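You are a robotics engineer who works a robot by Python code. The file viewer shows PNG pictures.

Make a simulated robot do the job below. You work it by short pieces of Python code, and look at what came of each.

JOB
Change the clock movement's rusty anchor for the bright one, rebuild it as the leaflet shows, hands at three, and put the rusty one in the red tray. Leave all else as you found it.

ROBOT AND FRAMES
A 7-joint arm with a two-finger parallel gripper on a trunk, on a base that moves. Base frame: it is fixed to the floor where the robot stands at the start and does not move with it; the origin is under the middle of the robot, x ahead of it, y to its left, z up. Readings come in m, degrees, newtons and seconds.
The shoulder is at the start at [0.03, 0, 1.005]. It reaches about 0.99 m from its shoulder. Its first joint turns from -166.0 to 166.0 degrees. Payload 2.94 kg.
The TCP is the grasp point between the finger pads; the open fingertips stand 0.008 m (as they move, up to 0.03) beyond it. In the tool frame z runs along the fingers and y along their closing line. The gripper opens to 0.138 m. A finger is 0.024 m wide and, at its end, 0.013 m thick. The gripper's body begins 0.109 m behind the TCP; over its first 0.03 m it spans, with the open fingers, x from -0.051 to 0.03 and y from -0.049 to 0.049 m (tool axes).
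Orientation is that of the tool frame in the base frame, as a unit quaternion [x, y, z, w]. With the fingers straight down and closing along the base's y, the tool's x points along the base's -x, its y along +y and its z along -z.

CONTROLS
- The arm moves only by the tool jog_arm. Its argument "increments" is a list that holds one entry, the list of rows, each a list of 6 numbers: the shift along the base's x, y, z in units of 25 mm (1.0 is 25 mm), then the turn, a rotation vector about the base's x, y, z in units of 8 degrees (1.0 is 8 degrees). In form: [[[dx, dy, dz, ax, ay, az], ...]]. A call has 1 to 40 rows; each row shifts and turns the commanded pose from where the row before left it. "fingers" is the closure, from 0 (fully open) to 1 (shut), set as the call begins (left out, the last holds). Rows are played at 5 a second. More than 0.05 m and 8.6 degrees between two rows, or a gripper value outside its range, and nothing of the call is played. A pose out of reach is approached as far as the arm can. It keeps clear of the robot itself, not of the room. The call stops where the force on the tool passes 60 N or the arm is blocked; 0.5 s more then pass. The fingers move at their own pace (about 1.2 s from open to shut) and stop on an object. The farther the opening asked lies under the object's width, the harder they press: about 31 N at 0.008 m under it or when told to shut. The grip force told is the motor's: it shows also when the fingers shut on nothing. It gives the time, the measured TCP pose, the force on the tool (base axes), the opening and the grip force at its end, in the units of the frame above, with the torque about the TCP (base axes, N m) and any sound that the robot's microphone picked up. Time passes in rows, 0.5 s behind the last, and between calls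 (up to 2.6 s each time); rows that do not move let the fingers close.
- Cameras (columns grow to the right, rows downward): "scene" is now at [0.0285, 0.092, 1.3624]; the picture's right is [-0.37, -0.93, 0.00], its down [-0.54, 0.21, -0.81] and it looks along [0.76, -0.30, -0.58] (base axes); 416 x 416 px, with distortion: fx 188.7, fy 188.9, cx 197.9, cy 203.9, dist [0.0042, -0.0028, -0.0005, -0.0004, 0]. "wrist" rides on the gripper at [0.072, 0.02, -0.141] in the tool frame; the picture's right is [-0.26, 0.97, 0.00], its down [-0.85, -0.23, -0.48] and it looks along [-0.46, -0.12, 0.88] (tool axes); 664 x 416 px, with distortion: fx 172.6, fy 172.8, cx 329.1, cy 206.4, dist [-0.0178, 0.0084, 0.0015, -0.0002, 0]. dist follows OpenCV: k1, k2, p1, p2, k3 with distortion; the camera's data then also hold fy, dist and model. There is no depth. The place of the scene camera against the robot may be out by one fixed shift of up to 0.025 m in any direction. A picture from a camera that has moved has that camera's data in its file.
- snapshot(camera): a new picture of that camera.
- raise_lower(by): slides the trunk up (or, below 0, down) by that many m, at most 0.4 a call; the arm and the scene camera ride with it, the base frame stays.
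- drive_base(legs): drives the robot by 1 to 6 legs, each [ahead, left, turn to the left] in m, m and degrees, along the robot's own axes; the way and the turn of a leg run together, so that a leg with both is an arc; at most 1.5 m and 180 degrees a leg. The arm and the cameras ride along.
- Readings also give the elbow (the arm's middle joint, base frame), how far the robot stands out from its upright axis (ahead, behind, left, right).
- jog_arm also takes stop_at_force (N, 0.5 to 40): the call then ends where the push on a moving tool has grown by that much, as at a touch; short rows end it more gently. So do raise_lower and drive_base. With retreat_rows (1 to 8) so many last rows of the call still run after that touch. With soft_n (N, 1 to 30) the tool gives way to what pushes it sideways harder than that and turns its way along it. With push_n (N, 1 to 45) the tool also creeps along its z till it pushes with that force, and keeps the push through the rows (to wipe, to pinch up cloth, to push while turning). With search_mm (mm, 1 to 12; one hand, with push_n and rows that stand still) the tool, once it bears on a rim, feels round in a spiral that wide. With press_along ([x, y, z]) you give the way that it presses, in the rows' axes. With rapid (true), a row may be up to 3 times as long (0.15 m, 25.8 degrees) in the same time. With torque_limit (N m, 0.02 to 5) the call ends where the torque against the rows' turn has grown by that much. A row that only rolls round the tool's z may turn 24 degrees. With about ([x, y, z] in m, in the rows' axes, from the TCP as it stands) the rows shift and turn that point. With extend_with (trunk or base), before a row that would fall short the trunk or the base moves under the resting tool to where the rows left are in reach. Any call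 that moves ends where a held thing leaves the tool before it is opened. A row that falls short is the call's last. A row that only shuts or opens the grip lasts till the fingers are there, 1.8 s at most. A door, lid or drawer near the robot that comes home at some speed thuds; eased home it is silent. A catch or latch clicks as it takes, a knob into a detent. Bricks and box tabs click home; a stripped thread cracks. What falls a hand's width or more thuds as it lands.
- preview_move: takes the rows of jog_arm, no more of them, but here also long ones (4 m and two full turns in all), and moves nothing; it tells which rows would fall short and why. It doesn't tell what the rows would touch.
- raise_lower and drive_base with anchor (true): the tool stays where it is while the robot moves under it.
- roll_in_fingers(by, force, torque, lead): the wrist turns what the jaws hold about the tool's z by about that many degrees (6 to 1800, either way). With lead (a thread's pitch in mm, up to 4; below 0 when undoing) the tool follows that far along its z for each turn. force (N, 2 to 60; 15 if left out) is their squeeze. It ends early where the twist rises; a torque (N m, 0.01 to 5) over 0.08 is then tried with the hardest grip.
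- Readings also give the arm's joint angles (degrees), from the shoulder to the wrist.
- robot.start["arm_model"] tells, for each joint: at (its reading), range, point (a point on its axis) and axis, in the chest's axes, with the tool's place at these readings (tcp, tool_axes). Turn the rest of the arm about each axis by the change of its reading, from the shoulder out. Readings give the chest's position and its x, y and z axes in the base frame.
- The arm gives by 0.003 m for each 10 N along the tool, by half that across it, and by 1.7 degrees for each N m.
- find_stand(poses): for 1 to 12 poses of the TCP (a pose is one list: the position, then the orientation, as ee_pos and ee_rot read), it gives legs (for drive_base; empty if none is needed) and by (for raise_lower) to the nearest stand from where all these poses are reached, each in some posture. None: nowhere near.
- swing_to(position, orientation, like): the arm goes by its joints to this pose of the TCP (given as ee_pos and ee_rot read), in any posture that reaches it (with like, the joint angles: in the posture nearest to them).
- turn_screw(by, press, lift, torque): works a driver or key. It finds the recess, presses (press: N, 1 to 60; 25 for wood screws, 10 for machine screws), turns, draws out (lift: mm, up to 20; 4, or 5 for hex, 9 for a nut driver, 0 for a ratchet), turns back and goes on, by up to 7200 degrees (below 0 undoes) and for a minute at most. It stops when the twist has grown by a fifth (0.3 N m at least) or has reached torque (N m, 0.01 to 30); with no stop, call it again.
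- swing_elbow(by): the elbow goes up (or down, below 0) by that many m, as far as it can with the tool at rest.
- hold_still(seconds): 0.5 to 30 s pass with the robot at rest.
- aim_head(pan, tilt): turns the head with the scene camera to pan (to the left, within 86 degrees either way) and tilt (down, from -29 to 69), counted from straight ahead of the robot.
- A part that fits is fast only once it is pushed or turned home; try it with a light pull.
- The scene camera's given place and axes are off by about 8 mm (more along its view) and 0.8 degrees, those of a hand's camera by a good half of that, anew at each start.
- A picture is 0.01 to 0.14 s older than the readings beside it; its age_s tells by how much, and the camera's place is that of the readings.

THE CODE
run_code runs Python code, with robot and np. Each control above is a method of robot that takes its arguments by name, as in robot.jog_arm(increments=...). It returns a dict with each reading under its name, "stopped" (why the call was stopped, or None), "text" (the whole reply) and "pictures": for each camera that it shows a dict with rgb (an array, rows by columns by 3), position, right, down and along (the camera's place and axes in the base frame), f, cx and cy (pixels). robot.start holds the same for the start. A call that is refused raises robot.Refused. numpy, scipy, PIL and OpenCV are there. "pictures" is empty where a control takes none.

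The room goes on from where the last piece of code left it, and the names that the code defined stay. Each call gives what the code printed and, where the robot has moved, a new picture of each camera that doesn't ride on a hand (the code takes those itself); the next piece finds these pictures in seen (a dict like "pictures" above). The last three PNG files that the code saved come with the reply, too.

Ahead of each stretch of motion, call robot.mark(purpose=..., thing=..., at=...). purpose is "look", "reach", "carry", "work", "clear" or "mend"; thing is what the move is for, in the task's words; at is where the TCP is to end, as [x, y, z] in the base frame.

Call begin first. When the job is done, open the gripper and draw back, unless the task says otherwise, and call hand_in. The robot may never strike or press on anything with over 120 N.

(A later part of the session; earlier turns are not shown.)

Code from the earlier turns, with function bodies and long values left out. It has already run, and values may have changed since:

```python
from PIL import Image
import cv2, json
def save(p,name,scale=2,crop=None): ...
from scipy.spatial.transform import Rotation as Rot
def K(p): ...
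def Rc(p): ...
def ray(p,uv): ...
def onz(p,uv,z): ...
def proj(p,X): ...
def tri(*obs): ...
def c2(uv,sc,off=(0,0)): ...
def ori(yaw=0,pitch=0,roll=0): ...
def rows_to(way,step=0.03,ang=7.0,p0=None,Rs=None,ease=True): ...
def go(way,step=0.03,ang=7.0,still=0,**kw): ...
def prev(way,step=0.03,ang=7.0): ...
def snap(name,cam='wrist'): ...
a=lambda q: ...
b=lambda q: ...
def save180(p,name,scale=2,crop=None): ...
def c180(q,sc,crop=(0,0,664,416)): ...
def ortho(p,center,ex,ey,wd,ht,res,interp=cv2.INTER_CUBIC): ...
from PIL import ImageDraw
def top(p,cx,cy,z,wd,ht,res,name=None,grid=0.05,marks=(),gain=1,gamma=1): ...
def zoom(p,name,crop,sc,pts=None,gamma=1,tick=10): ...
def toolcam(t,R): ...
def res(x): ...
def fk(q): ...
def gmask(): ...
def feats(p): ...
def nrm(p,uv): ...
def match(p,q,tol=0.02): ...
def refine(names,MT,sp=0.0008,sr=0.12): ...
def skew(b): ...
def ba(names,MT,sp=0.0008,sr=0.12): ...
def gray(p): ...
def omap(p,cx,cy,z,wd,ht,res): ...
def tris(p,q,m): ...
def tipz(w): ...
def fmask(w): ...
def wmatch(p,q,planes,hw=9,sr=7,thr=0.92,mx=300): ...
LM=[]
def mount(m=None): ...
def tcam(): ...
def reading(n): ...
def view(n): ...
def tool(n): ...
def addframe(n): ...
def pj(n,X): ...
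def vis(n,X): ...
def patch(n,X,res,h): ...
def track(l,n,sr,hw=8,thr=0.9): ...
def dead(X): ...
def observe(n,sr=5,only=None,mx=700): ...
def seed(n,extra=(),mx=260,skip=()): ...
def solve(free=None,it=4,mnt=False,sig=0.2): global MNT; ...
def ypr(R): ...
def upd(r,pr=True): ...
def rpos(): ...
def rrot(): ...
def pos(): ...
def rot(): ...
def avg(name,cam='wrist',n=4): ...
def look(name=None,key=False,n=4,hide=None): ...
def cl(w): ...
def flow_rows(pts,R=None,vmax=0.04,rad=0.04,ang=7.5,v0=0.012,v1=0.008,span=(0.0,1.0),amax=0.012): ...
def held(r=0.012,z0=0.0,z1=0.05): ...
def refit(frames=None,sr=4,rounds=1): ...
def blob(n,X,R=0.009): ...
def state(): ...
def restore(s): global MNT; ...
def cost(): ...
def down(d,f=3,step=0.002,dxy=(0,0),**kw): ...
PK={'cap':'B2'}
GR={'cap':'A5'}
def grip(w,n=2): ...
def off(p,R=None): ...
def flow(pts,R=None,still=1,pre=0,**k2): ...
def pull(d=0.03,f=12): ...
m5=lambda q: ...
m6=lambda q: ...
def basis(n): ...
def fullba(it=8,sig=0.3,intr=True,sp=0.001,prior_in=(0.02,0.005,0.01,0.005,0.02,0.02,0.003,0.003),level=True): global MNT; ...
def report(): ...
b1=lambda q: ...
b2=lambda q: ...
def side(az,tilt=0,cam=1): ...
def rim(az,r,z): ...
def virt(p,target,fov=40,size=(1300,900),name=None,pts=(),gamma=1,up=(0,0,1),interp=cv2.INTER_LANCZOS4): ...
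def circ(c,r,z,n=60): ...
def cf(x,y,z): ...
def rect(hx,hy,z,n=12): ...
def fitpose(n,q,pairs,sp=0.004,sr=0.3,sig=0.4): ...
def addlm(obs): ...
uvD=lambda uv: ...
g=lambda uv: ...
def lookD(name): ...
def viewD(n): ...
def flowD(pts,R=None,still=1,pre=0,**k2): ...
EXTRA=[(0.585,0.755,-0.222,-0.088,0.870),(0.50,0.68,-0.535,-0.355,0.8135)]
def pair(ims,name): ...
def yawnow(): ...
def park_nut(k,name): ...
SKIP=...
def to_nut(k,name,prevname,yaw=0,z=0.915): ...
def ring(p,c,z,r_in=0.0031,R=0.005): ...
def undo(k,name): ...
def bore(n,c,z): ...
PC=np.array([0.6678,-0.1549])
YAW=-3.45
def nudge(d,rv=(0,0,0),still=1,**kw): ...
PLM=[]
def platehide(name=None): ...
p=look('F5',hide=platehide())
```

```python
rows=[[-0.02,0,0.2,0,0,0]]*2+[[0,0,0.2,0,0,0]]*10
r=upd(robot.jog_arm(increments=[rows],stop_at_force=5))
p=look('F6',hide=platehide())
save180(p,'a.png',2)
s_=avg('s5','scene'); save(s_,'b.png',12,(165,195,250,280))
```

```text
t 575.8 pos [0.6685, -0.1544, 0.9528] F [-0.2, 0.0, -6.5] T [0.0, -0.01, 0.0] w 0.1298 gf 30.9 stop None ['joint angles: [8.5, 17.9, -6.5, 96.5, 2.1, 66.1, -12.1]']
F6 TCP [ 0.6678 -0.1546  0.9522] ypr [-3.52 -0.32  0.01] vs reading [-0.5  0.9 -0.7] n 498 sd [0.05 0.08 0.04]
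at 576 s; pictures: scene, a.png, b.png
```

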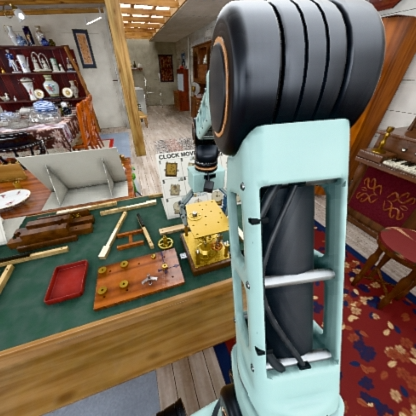

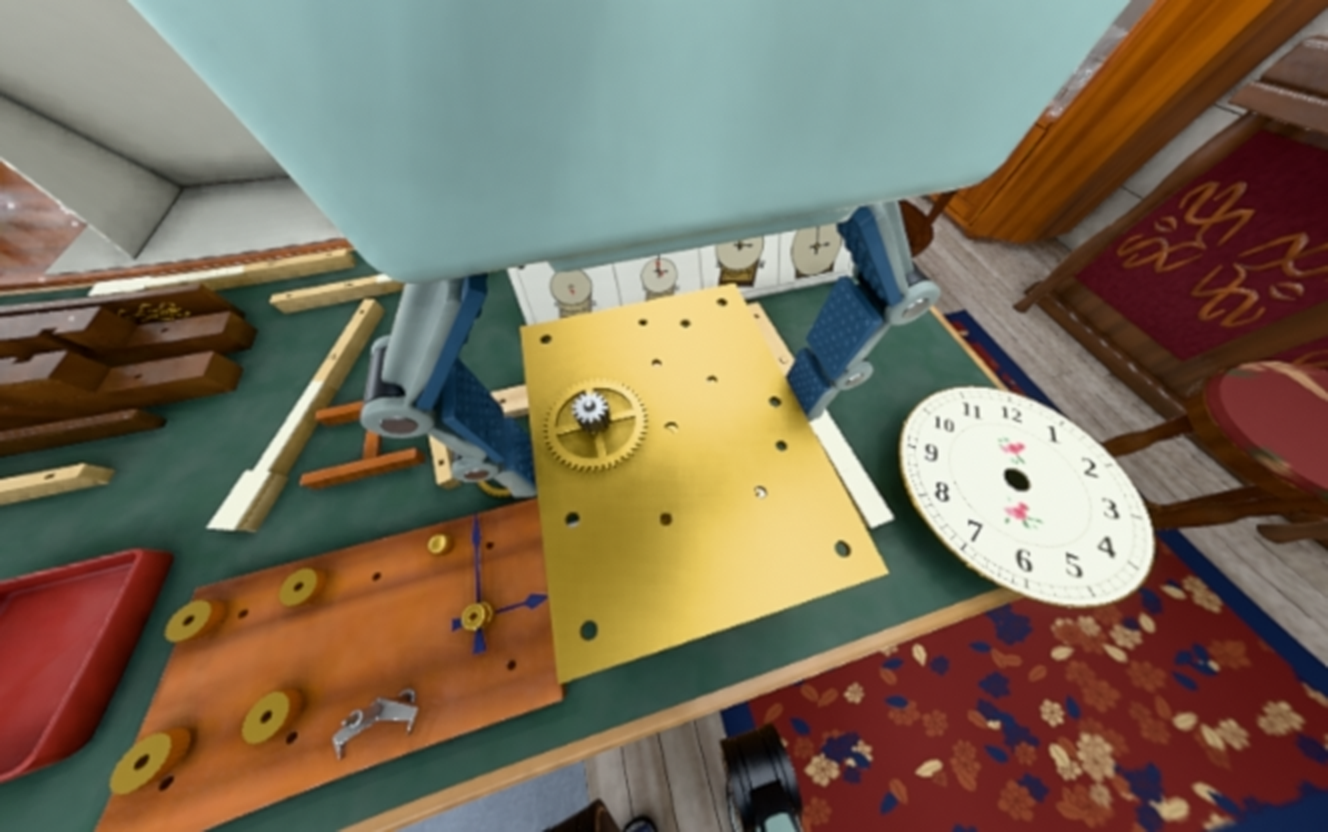

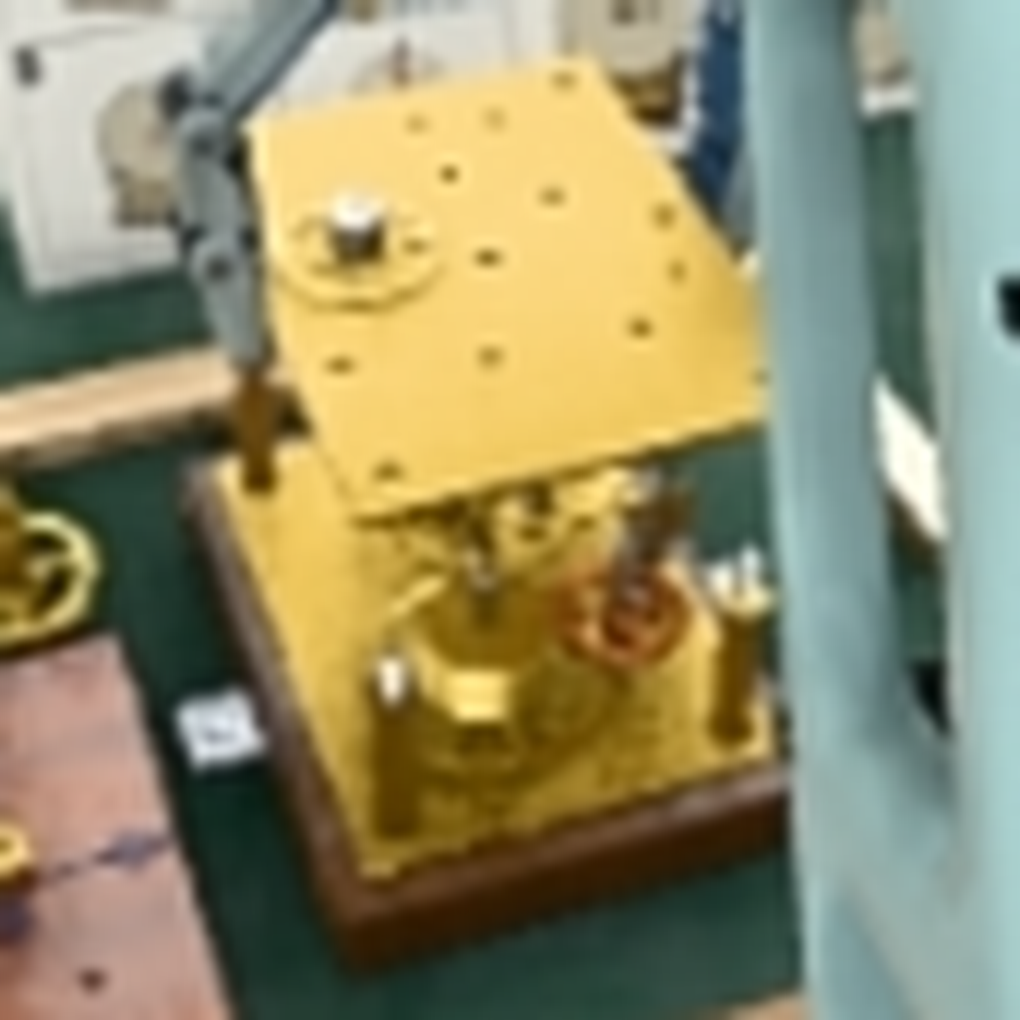

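```python
p0=pos(); PP=np.array([0.660,0.172])
robot.mark(purpose='carry',thing='front plate',at=[PP[0],PP[1],0.809])
r=flow([[p0[0],p0[1]+0.005,0.975],[PP[0],PP[1]+0.003,0.965],[PP[0],PP[1],0.82]],ori(YAW),rad=0.05,vmax=0.03,amax=0.006,v0=0.008,v1=0.005,still=0)
p=look('F7',hide=platehide())
save180(p,'a.png',2)
```

```text
t 580.3 pos [0.6604, 0.1715, 0.8221] F [-0.3, 0.7, -7.7] T [-0.02, 0.01, 0.01] w 0.1298 gf 31.4 stop None ['joint angles: [-21.3, 30.6, 5.1, 100.6, -3.5, 48.5, 31.2]']
F7 TCP [0.6604 0.1718 0.8209] ypr [-3.28  0.39  0.09] vs reading [ 0.2  0.2 -0.8] n 164 sd [0.11 0.17 0.1 ]
at 580 s; pictures: scene, a.png
```

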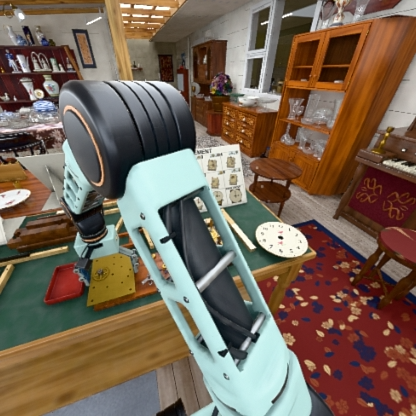

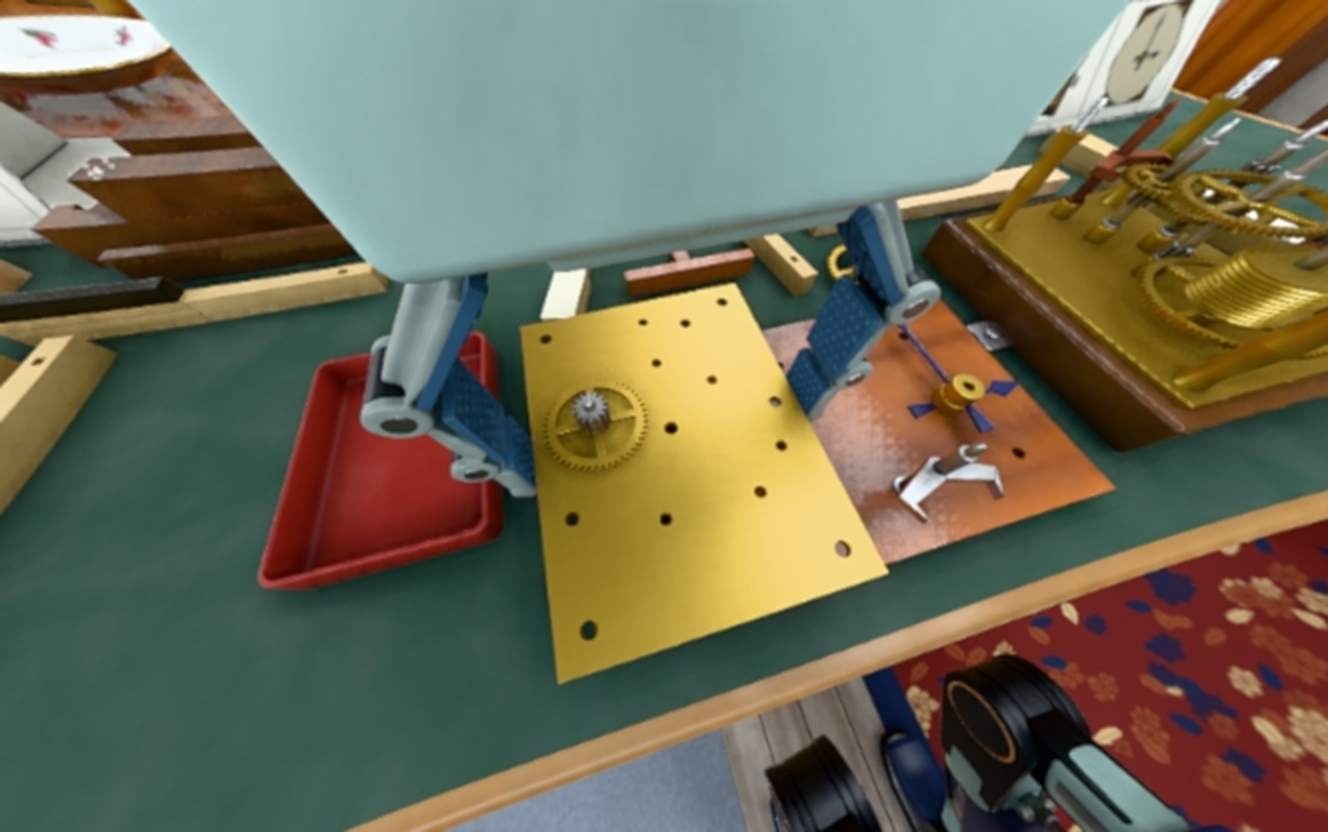

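```python
rows=[[0,0,-0.08,0,0.25/8,0]]*2+[[0,0,-0.08,0,0,0]]*2+[[0,0,-0.05,0,0,0]]*8
r=upd(robot.jog_arm(increments=[rows],stop_at_force=6))
p=look('F8',hide=platehide())
seed('F8',extra=[],skip=[(0.56,0.76,0.095,0.25,0.83),(0.56,0.78,-0.26,-0.06,0.90),(0.57,0.62,0.02,0.10,0.85)])
save180(p,'a.png',6,(0,200,200,400))
```

```text
t 582.5 pos [0.6603, 0.172, 0.8123] F [-1.8, 0.0, -5.4] T [0.06, -0.06, -0.01] w 0.1298 gf 31.1 stop stopped in row 8: the force on the tool changed by as much as was asked; the commanded pose now lies on the row's line, as far along as the tool got ['joint angles: [-21.2, 31.8, 5.2, 100.4, -3.4, 48.1, 31.0]', "stopped in row 8: the force on the tool changed by as much as was asked; the commanded pose now lies on the row's line, as far along as the tool got"]
F8 TCP [0.6593 0.1725 0.8117] ypr [-3.23 -0.24  0.08] vs reading [-0.6  0.1 -0.9] n 173 sd [0.1  0.15 0.08]
at 582 s; pictures: scene, a.png
```

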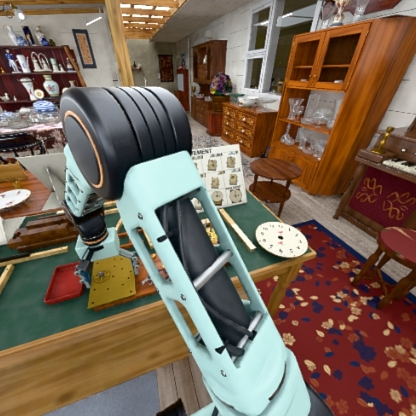

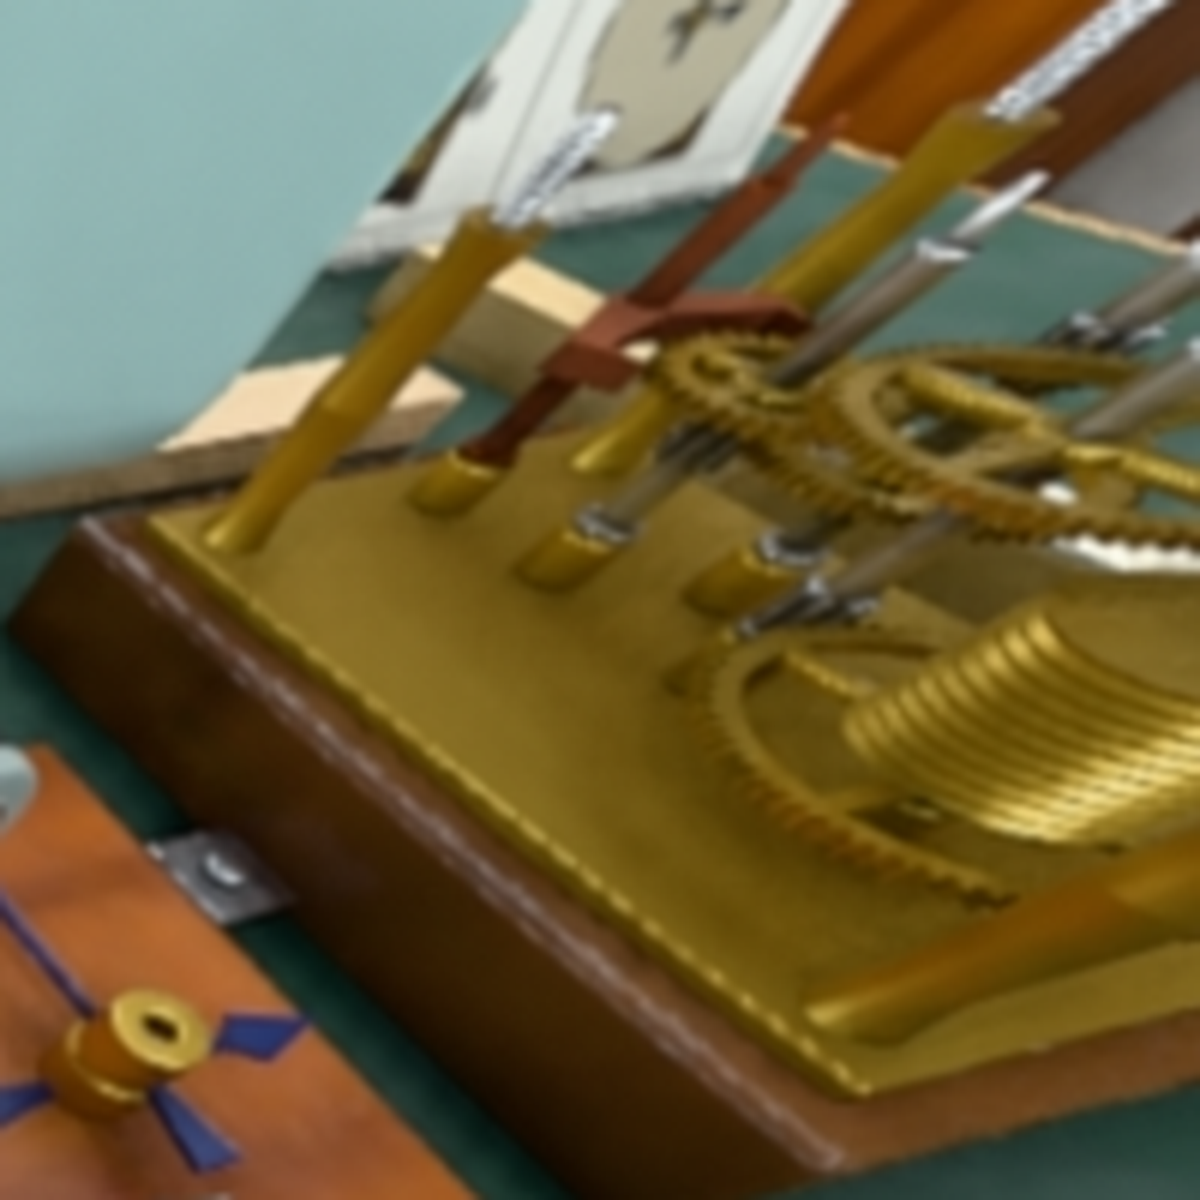

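```python
PK['plate']='F8'; p0=pos()
robot.mark(purpose='clear',thing='front plate',at=[p0[0],p0[1],0.88])
rows=[[0,0,-0.03,0,0,0]]+[[0.]*6]*2+flow_rows([[p0[0],p0[1],0.882]],None,v0=0.005,v1=0.02,amax=0.008)
upd(robot.jog_arm(increments=[rows],fingers=0.0))
for l in LM:
    X=l['X']
    if 0.57<X[0]<0.75 and 0.10<X[1]<0.245 and X[2]>0.7 and not l.get('off'): l['off']=True
EXTRA=[(0.577,0.743,0.112,0.232,0.8065)]; SKIP=[(0.72,0.80,-0.06,0.02,0.82),(0.57,0.62,0.02,0.10,0.85),(0.56,0.78,-0.26,-0.06,0.87)]
p=look('F9',key=True)
save180(p,'a.png',2); save180(p,'b.png',6,(0,170,220,370)); top(p,PP[0],PP[1],0.8065,0.2,0.2,0.00025,'c.png',grid=0.02)
```

```text
t 584.8 pos [0.6591, 0.1714, 0.8795] F [0.5, 0.7, -0.6] T [0.0, 0.0, 0.0] w 0.138 gf 0.0 stop None ['joint angles: [-20.8, 25.9, 5.5, 97.1, -2.6, 57.2, 30.4]']
F9 TCP [0.6586 0.1718 0.8813] ypr [-3.21 -0.09  0.15] vs reading [-0.   0.7  0.9] n 274 sd [0.11 0.14 0.13]
at 585 s; pictures: scene, a.png, b.png, c.png
```

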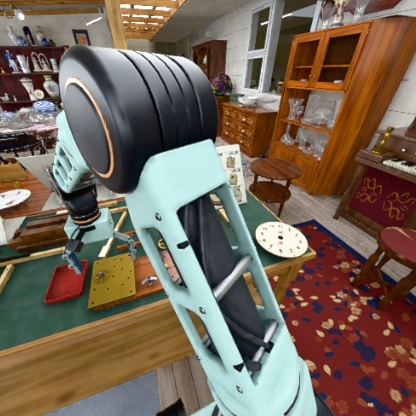

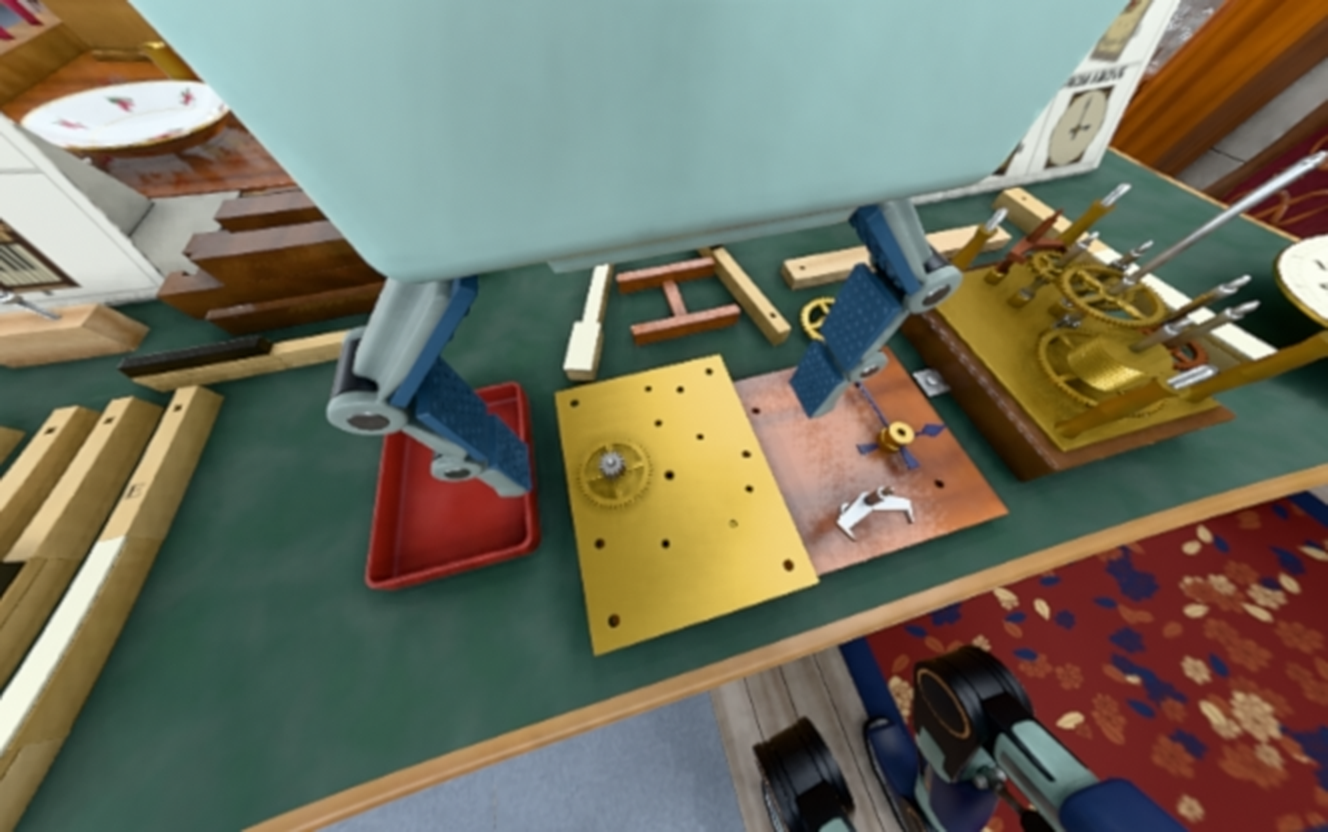

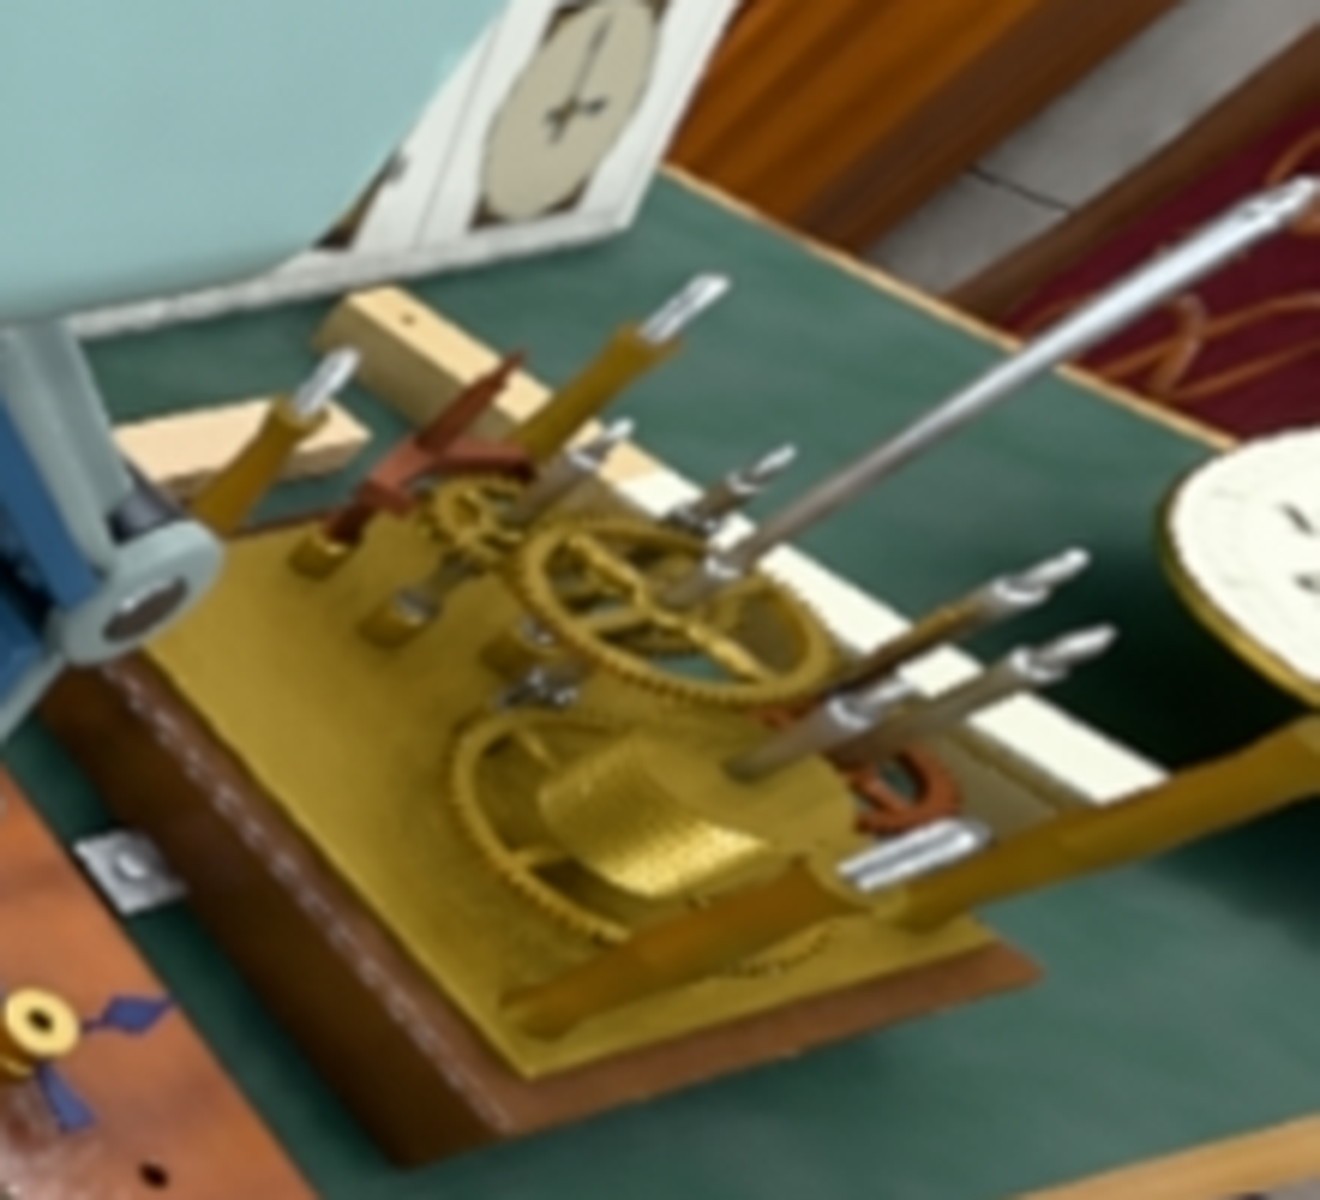

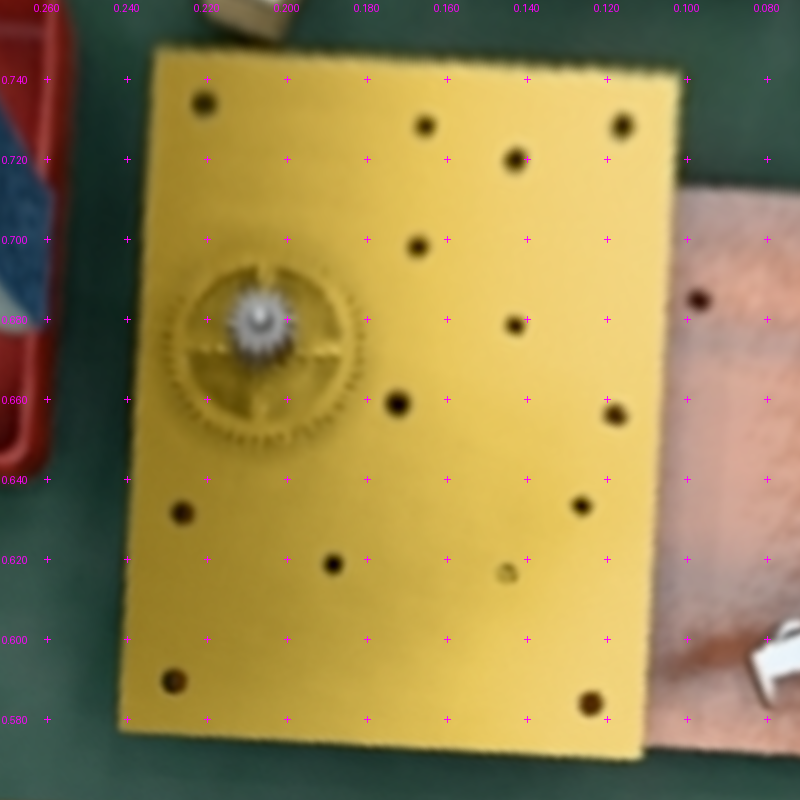

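```python
F8,F9=view('F8'),view('F9')
f8=lambda q:(F8,c180(q,6,(0,200,200,400))); f9=lambda q:(F9,c180(q,6,(0,170,220,370)))
def onaxis(obs,xy):
    o,d=ray(*obs); t=((xy[0]-o[0])*d[0]+(xy[1]-o[1])*d[1])/(d[0]**2+d[1]**2); X=o+t*d; return round(X[2],4),round(np.hypot(*(X[:2]-xy))*1e3,1)
AN=np.array([0.7363,-0.1617])
for n,a_,b_ in [('tip',(845,117),(521,355)),('shoulder',(778,183),(490,388)),('body top',(643,302),(423,447)),('bush top',(476,462),(330,542)),('bush foot',(440,498),(310,562))]:
    print(n,tri(f8(a_),f9(b_)),onaxis(f8(a_),AN),onaxis(f9(b_),AN))
print('escape tip',tri(f8((1043,177)),f9((628,423))),'centre tip',onaxis(f9((1318,185)),PC))
def sidev(n,xy,zc,h=0.05,wd=0.08,res=0.0001,gamma=0.8,pv=None):
    p=view(n) if pv is None else pv; a=np.r_[np.array(xy)-p['position'][:2],0]; a/=np.linalg.norm(a); ex=np.cross(a,[0,0,1])
    im=ortho(p,[xy[0],xy[1],zc],ex,[0,0,-1],wd,2*h,res,cv2.INTER_LANCZOS4); I=Image.fromarray((255*(im/255.)**gamma).astype(np.uint8)); D=ImageDraw.Draw(I)
    for z in np.arange(np.ceil((zc-h)/0.005),(zc+h)/0.005)*0.005:
        v=(zc+h-z)/res; D.text((2,v-5),'%.3f'%z,fill=(255,0,255)); D.line([wd/res/2-3,v,wd/res/2+3,v],fill=(255,0,255))
    D.text((60,2),n+' looks '+str(np.round(a[:2],2)),fill=(255,0,255)); return I
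BA=np.array([0.6005,0.0635])
pair([sidev('F8',AN,0.84,wd=0.07),sidev('F9',AN,0.84,wd=0.07)],'a.png')
pair([sidev(n,BA,0.815,wd=0.06,res=0.00012) for n in ['F8','B2','PBR','GFL']],'b.png')
```

```text
tip (array([ 0.7341, -0.156 ,  0.8748]), [0.0, 0.0]) (np.float64(0.8735), np.float64(0.2)) (np.float64(0.8724), np.float64(0.2))
shoulder (array([ 0.7337, -0.156 ,  0.867 ]), [0.0, 0.0]) (np.float64(0.8656), np.float64(0.3)) (np.float64(0.8644), np.float64(0.2))
body top (array([ 0.736 , -0.1586,  0.8492]), [0.2, 0.2]) (np.float64(0.8484), np.float64(0.7)) (np.float64(0.8479), np.float64(1.1))
bush top (array([ 0.7349, -0.1561,  0.8212]), [0.0, 0.0]) (np.float64(0.8192), np.float64(0.8)) (np.float64(0.8182), np.float64(0.8))
bush foot (array([ 0.7362, -0.1594,  0.8123]), [0.1, 0.1]) (np.float64(0.8115), np.float64(0.7)) (np.float64(0.8111), np.float64(0.8))
escape tip (array([ 0.7065, -0.1596,  0.8734]), [0.2, 0.2]) centre tip (np.float64(0.9324), np.float64(0.4))
at 585 s; pictures: a.png, b.png
```

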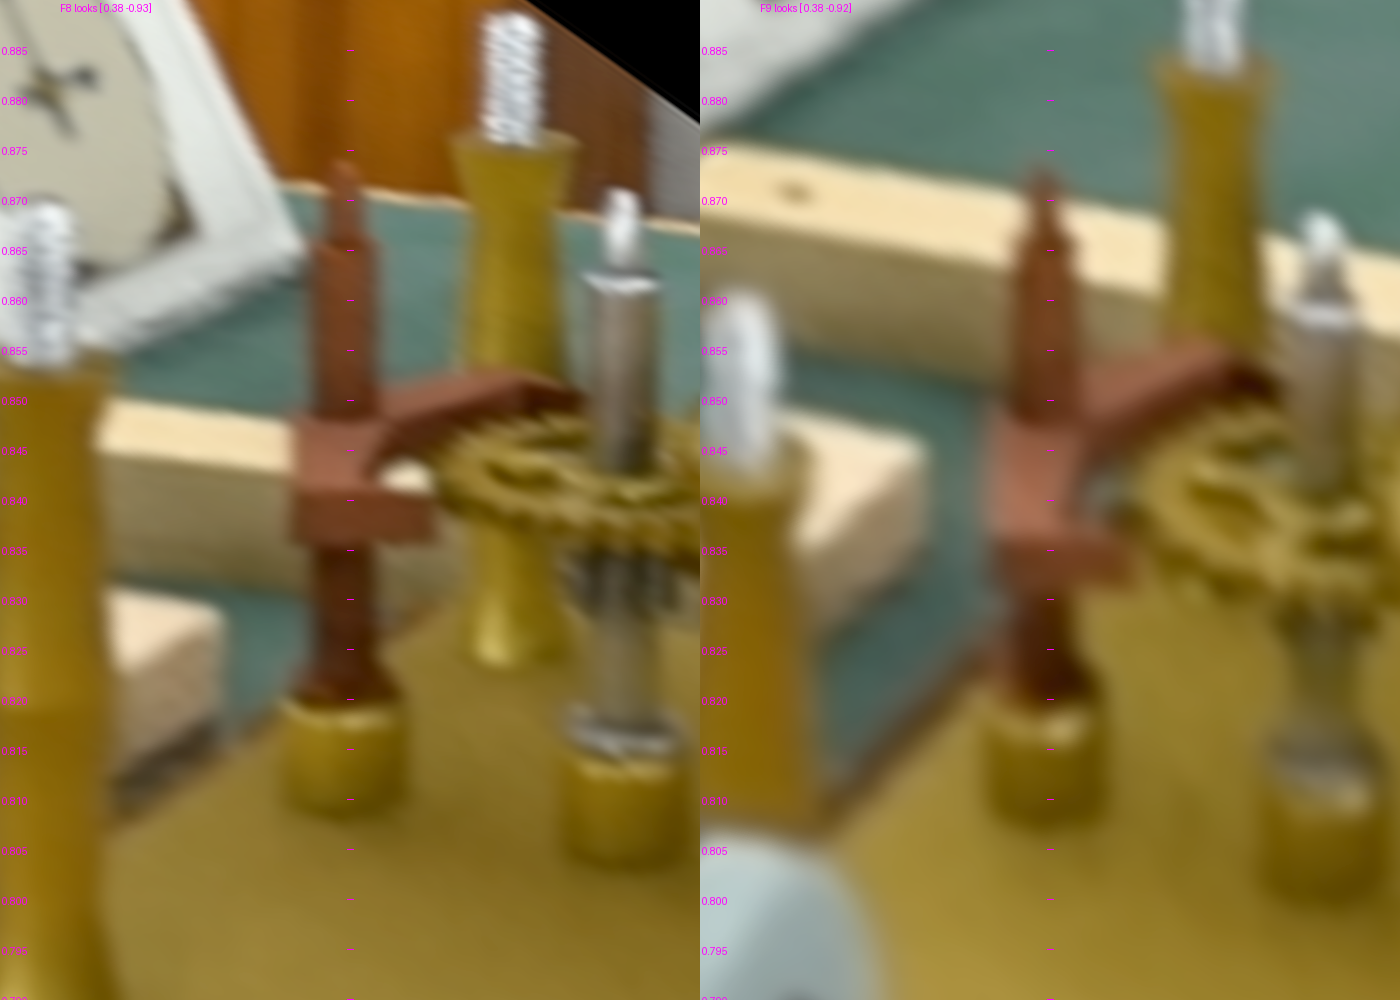

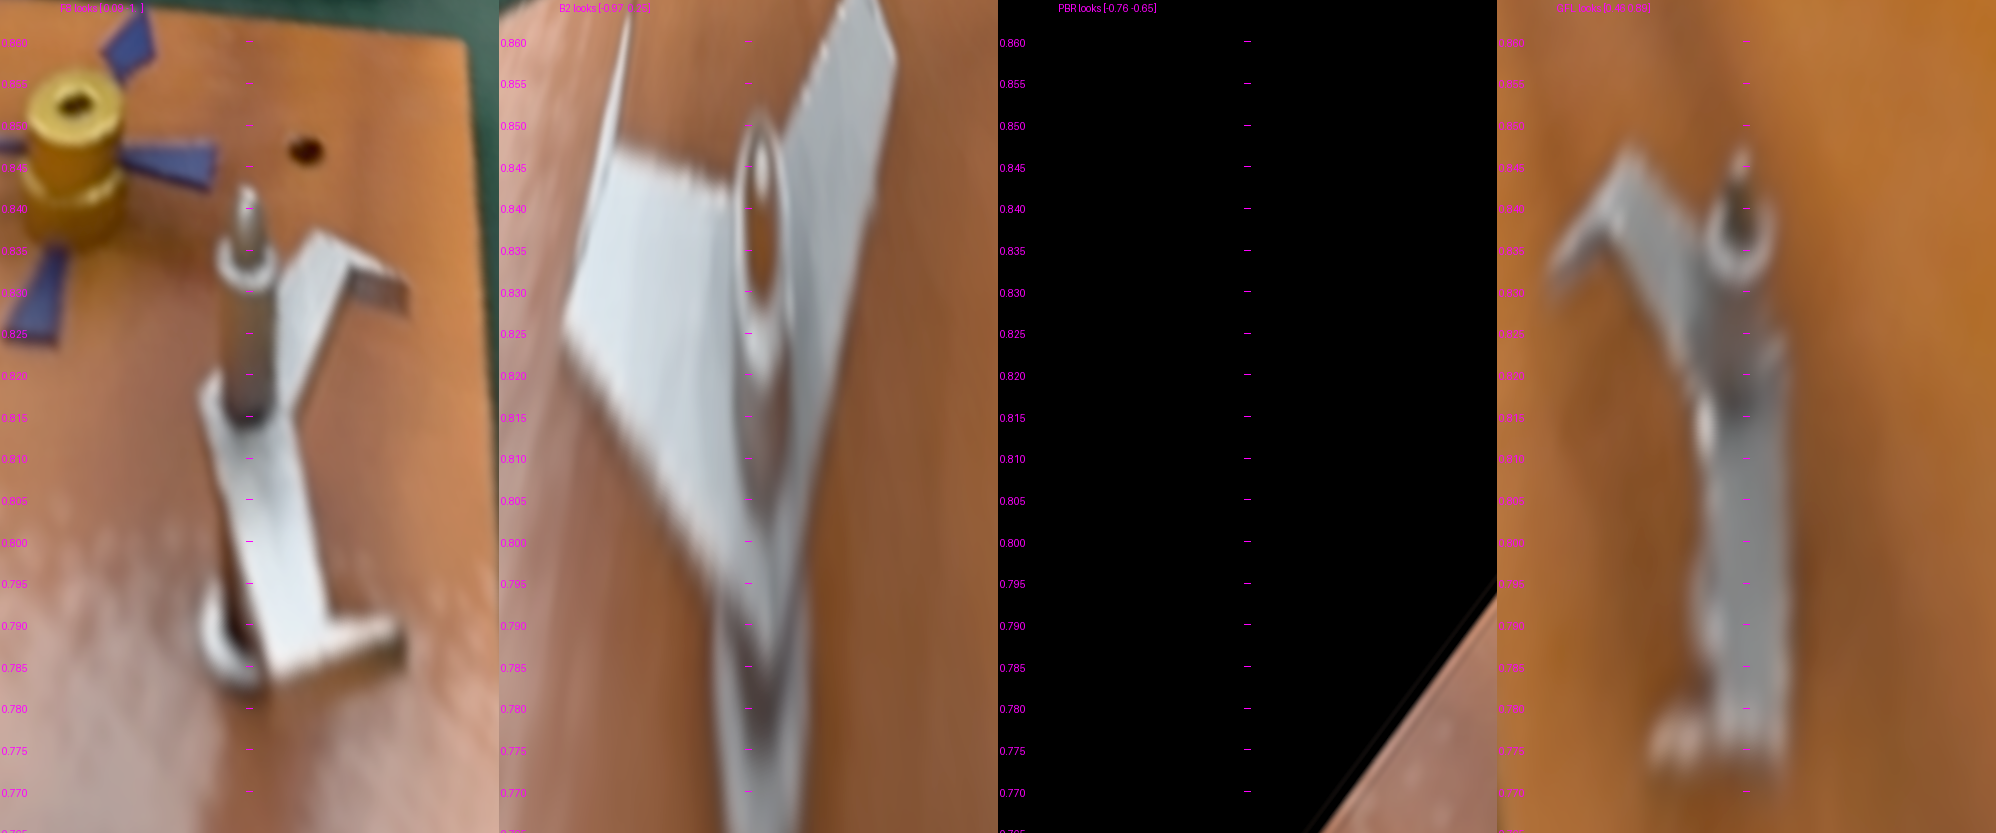

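```python
p0=pos()
robot.mark(purpose='reach',thing='rusty anchor',at=[AN[0],AN[1],0.885])
r=flow([[0.68,0.14,0.96],[AN[0],AN[1]+0.003,0.985],[AN[0],AN[1],0.915]],ori(YAW),rad=0.06,v0=0.02,v1=0.006,fingers=cl(0.022),still=1)
EXTRA=[(0.577,0.743,0.112,0.232,0.8065),(0.50,0.68,-0.535,-0.355,0.8145)]
p=look('R1',key=True)
save180(p,'a.png',2); top(p,0.69,-0.16,0.8485,0.16,0.18,0.00016,'b.png',grid=0.01)
```

```text
t 588.0 pos [0.736, -0.1593, 0.916] F [0.6, 0.1, 0.2] T [-0.03, 0.01, 0.0] w 0.0216 gf 0.1 stop None ['joint angles: [10.3, 30.0, -3.2, 84.0, 1.6, 66.1, -10.2]']
R1 TCP [ 0.736  -0.1601  0.9159] ypr [-3.6  -0.17 -0.13] vs reading [ 0.  -0.3 -1.1] n 443 sd [0.05 0.08 0.03]
at 588 s; pictures: scene, a.png, b.png
```

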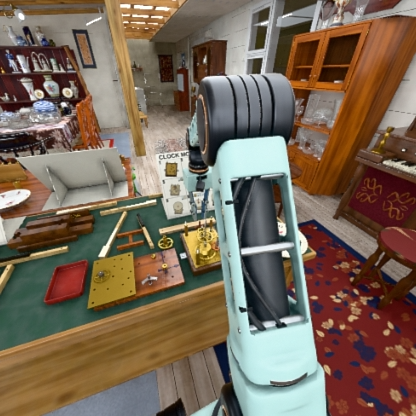

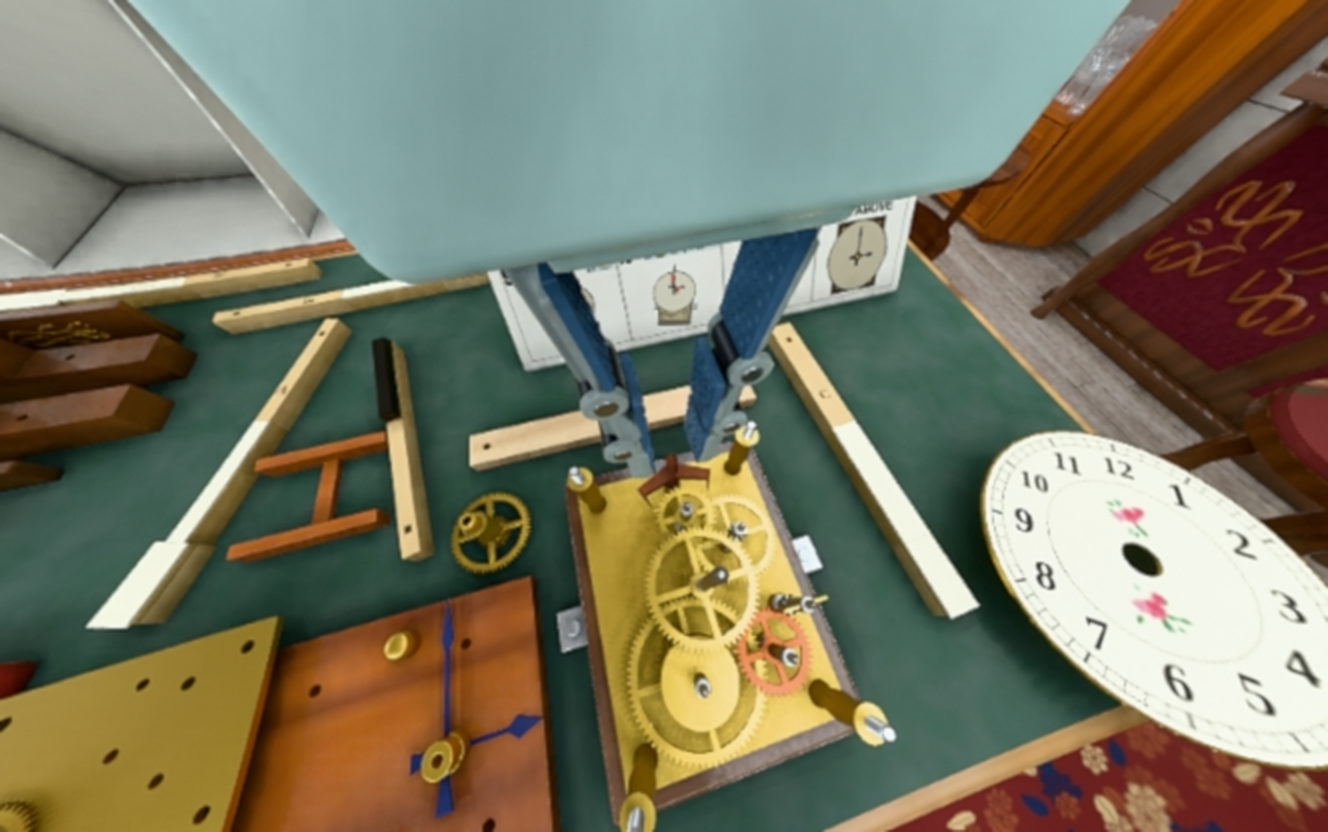

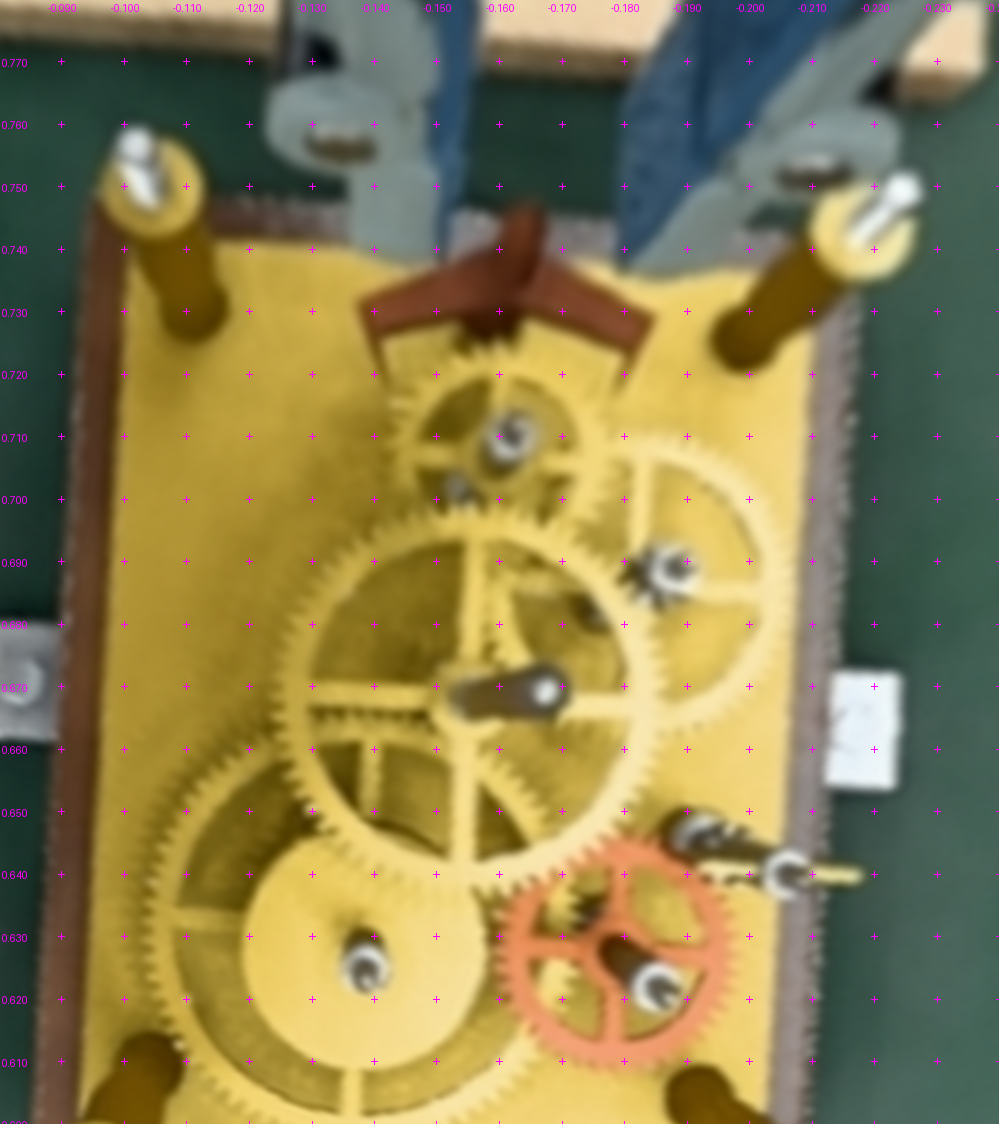

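```python
def approach(T,R,gain=0.6,step=0.008,**kw):
    """straight down to T; only part of the sideways error is taken out, as the arm settles by the rest"""
    p0=pos(); d=np.array(T)-p0; d[:2]*=gain
    rv=Rot.from_matrix(R@rot().T).as_rotvec(degrees=True)*gain*0.6
    n=max(1,int(np.ceil(abs(d[2])/step))); rows=[]
    for i in range(n): rows.append([float(x) for x in np.r_[(d[:2]/0.025 if i==0 else [0,0]),d[2]/n/0.025,(rv/8 if i==0 else [0,0,0])]])
    return upd(robot.jog_arm(increments=[rows+[[0.]*6]*kw.pop('still',1)],**kw))
r=approach([0.7365,-0.1615,0.8855],ori(YAW))
p=look('R2')
top(p,AN[0],AN[1],0.866,0.08,0.08,0.0001,'b.png',grid=0.01,marks=[(AN[0],AN[1],0.0033)])
```

```text
t 589.1 pos [0.7373, -0.1612, 0.8858] F [0.7, -0.5, 0.3] T [0.03, 0.05, -0.02] w 0.0216 gf 0.1 stop None ['joint angles: [10.4, 32.0, -3.1, 86.1, 1.7, 62.1, -10.4]']
R2 TCP [ 0.7372 -0.1614  0.8852] ypr [-3.6  -0.21 -0.14] vs reading [-0.3 -0.3 -0.9] n 440 sd [0.06 0.08 0.03]
at 589 s; pictures: scene, b.png
```

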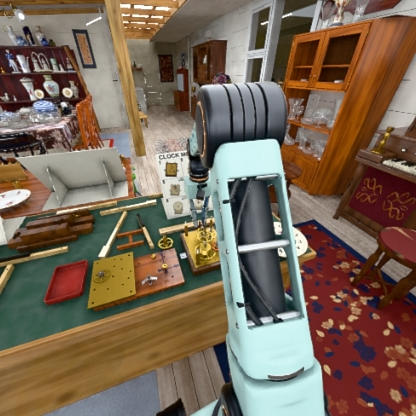

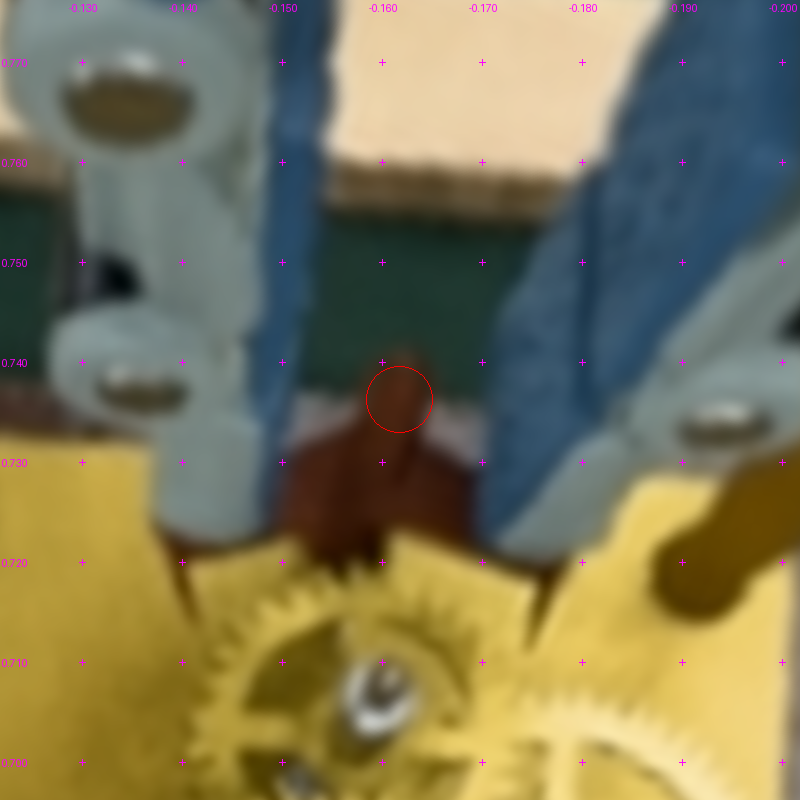

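```python
r=upd(robot.jog_arm(increments=[[[0.]*6]*3],fingers=1.0))
p=look('R3'); GR['rusty']='R3'
I1=top(p,AN[0]-0.005,AN[1],0.8485,0.07,0.07,0.0001,None,grid=0.01,marks=[(AN[0],AN[1],0.0033)])
if 0.004<r['grip_width']<0.009:
    robot.mark(purpose='work',thing='rusty anchor',at=[AN[0],AN[1],0.92])
    r=pull(0.033,f=6)
    p=look('R4')
    I2=top(p,AN[0]-0.005,AN[1],0.8485+pos()[2]-tool('R3')[0][2],0.07,0.07,0.0001,None,grid=0.01,marks=[(AN[0],AN[1],0.0033)])
    pair([I1,I2],'a.png'); top(p,0.69,-0.16,0.8485,0.16,0.18,0.0002,'b.png',grid=0.01)
```

```text
t 590.3 pos [0.7372, -0.1612, 0.8857] F [-0.5, 0.9, 0.1] T [-0.04, 0.02, 0.01] w 0.0071 gf 30.7 stop None ['mean force: [0.01, 0.08, -0.04]', 'joint angles: [10.4, 32.0, -3.1, 86.2, 1.7, 62.0, -10.4]']
R3 TCP [ 0.737  -0.1614  0.8853] ypr [-3.6  -0.16 -0.15] vs reading [-0.4 -0.3 -0.7] n 442 sd [0.05 0.07 0.02]
t 592.3 pos [0.738, -0.1614, 0.9192] F [0.0, 0.4, 0.1] T [0.02, 0.02, 0.01] w 0.0071 gf 30.7 stop None ['joint angles: [10.4, 30.1, -3.2, 83.4, 1.6, 66.5, -10.3]']
R4 TCP [ 0.7377 -0.1615  0.9181] ypr [-3.6  -0.09 -0.17] vs reading [ 0.2  0.2 -1.1] n 526 sd [0.05 0.06 0.03]
at 592 s; pictures: scene, a.png, b.png
```

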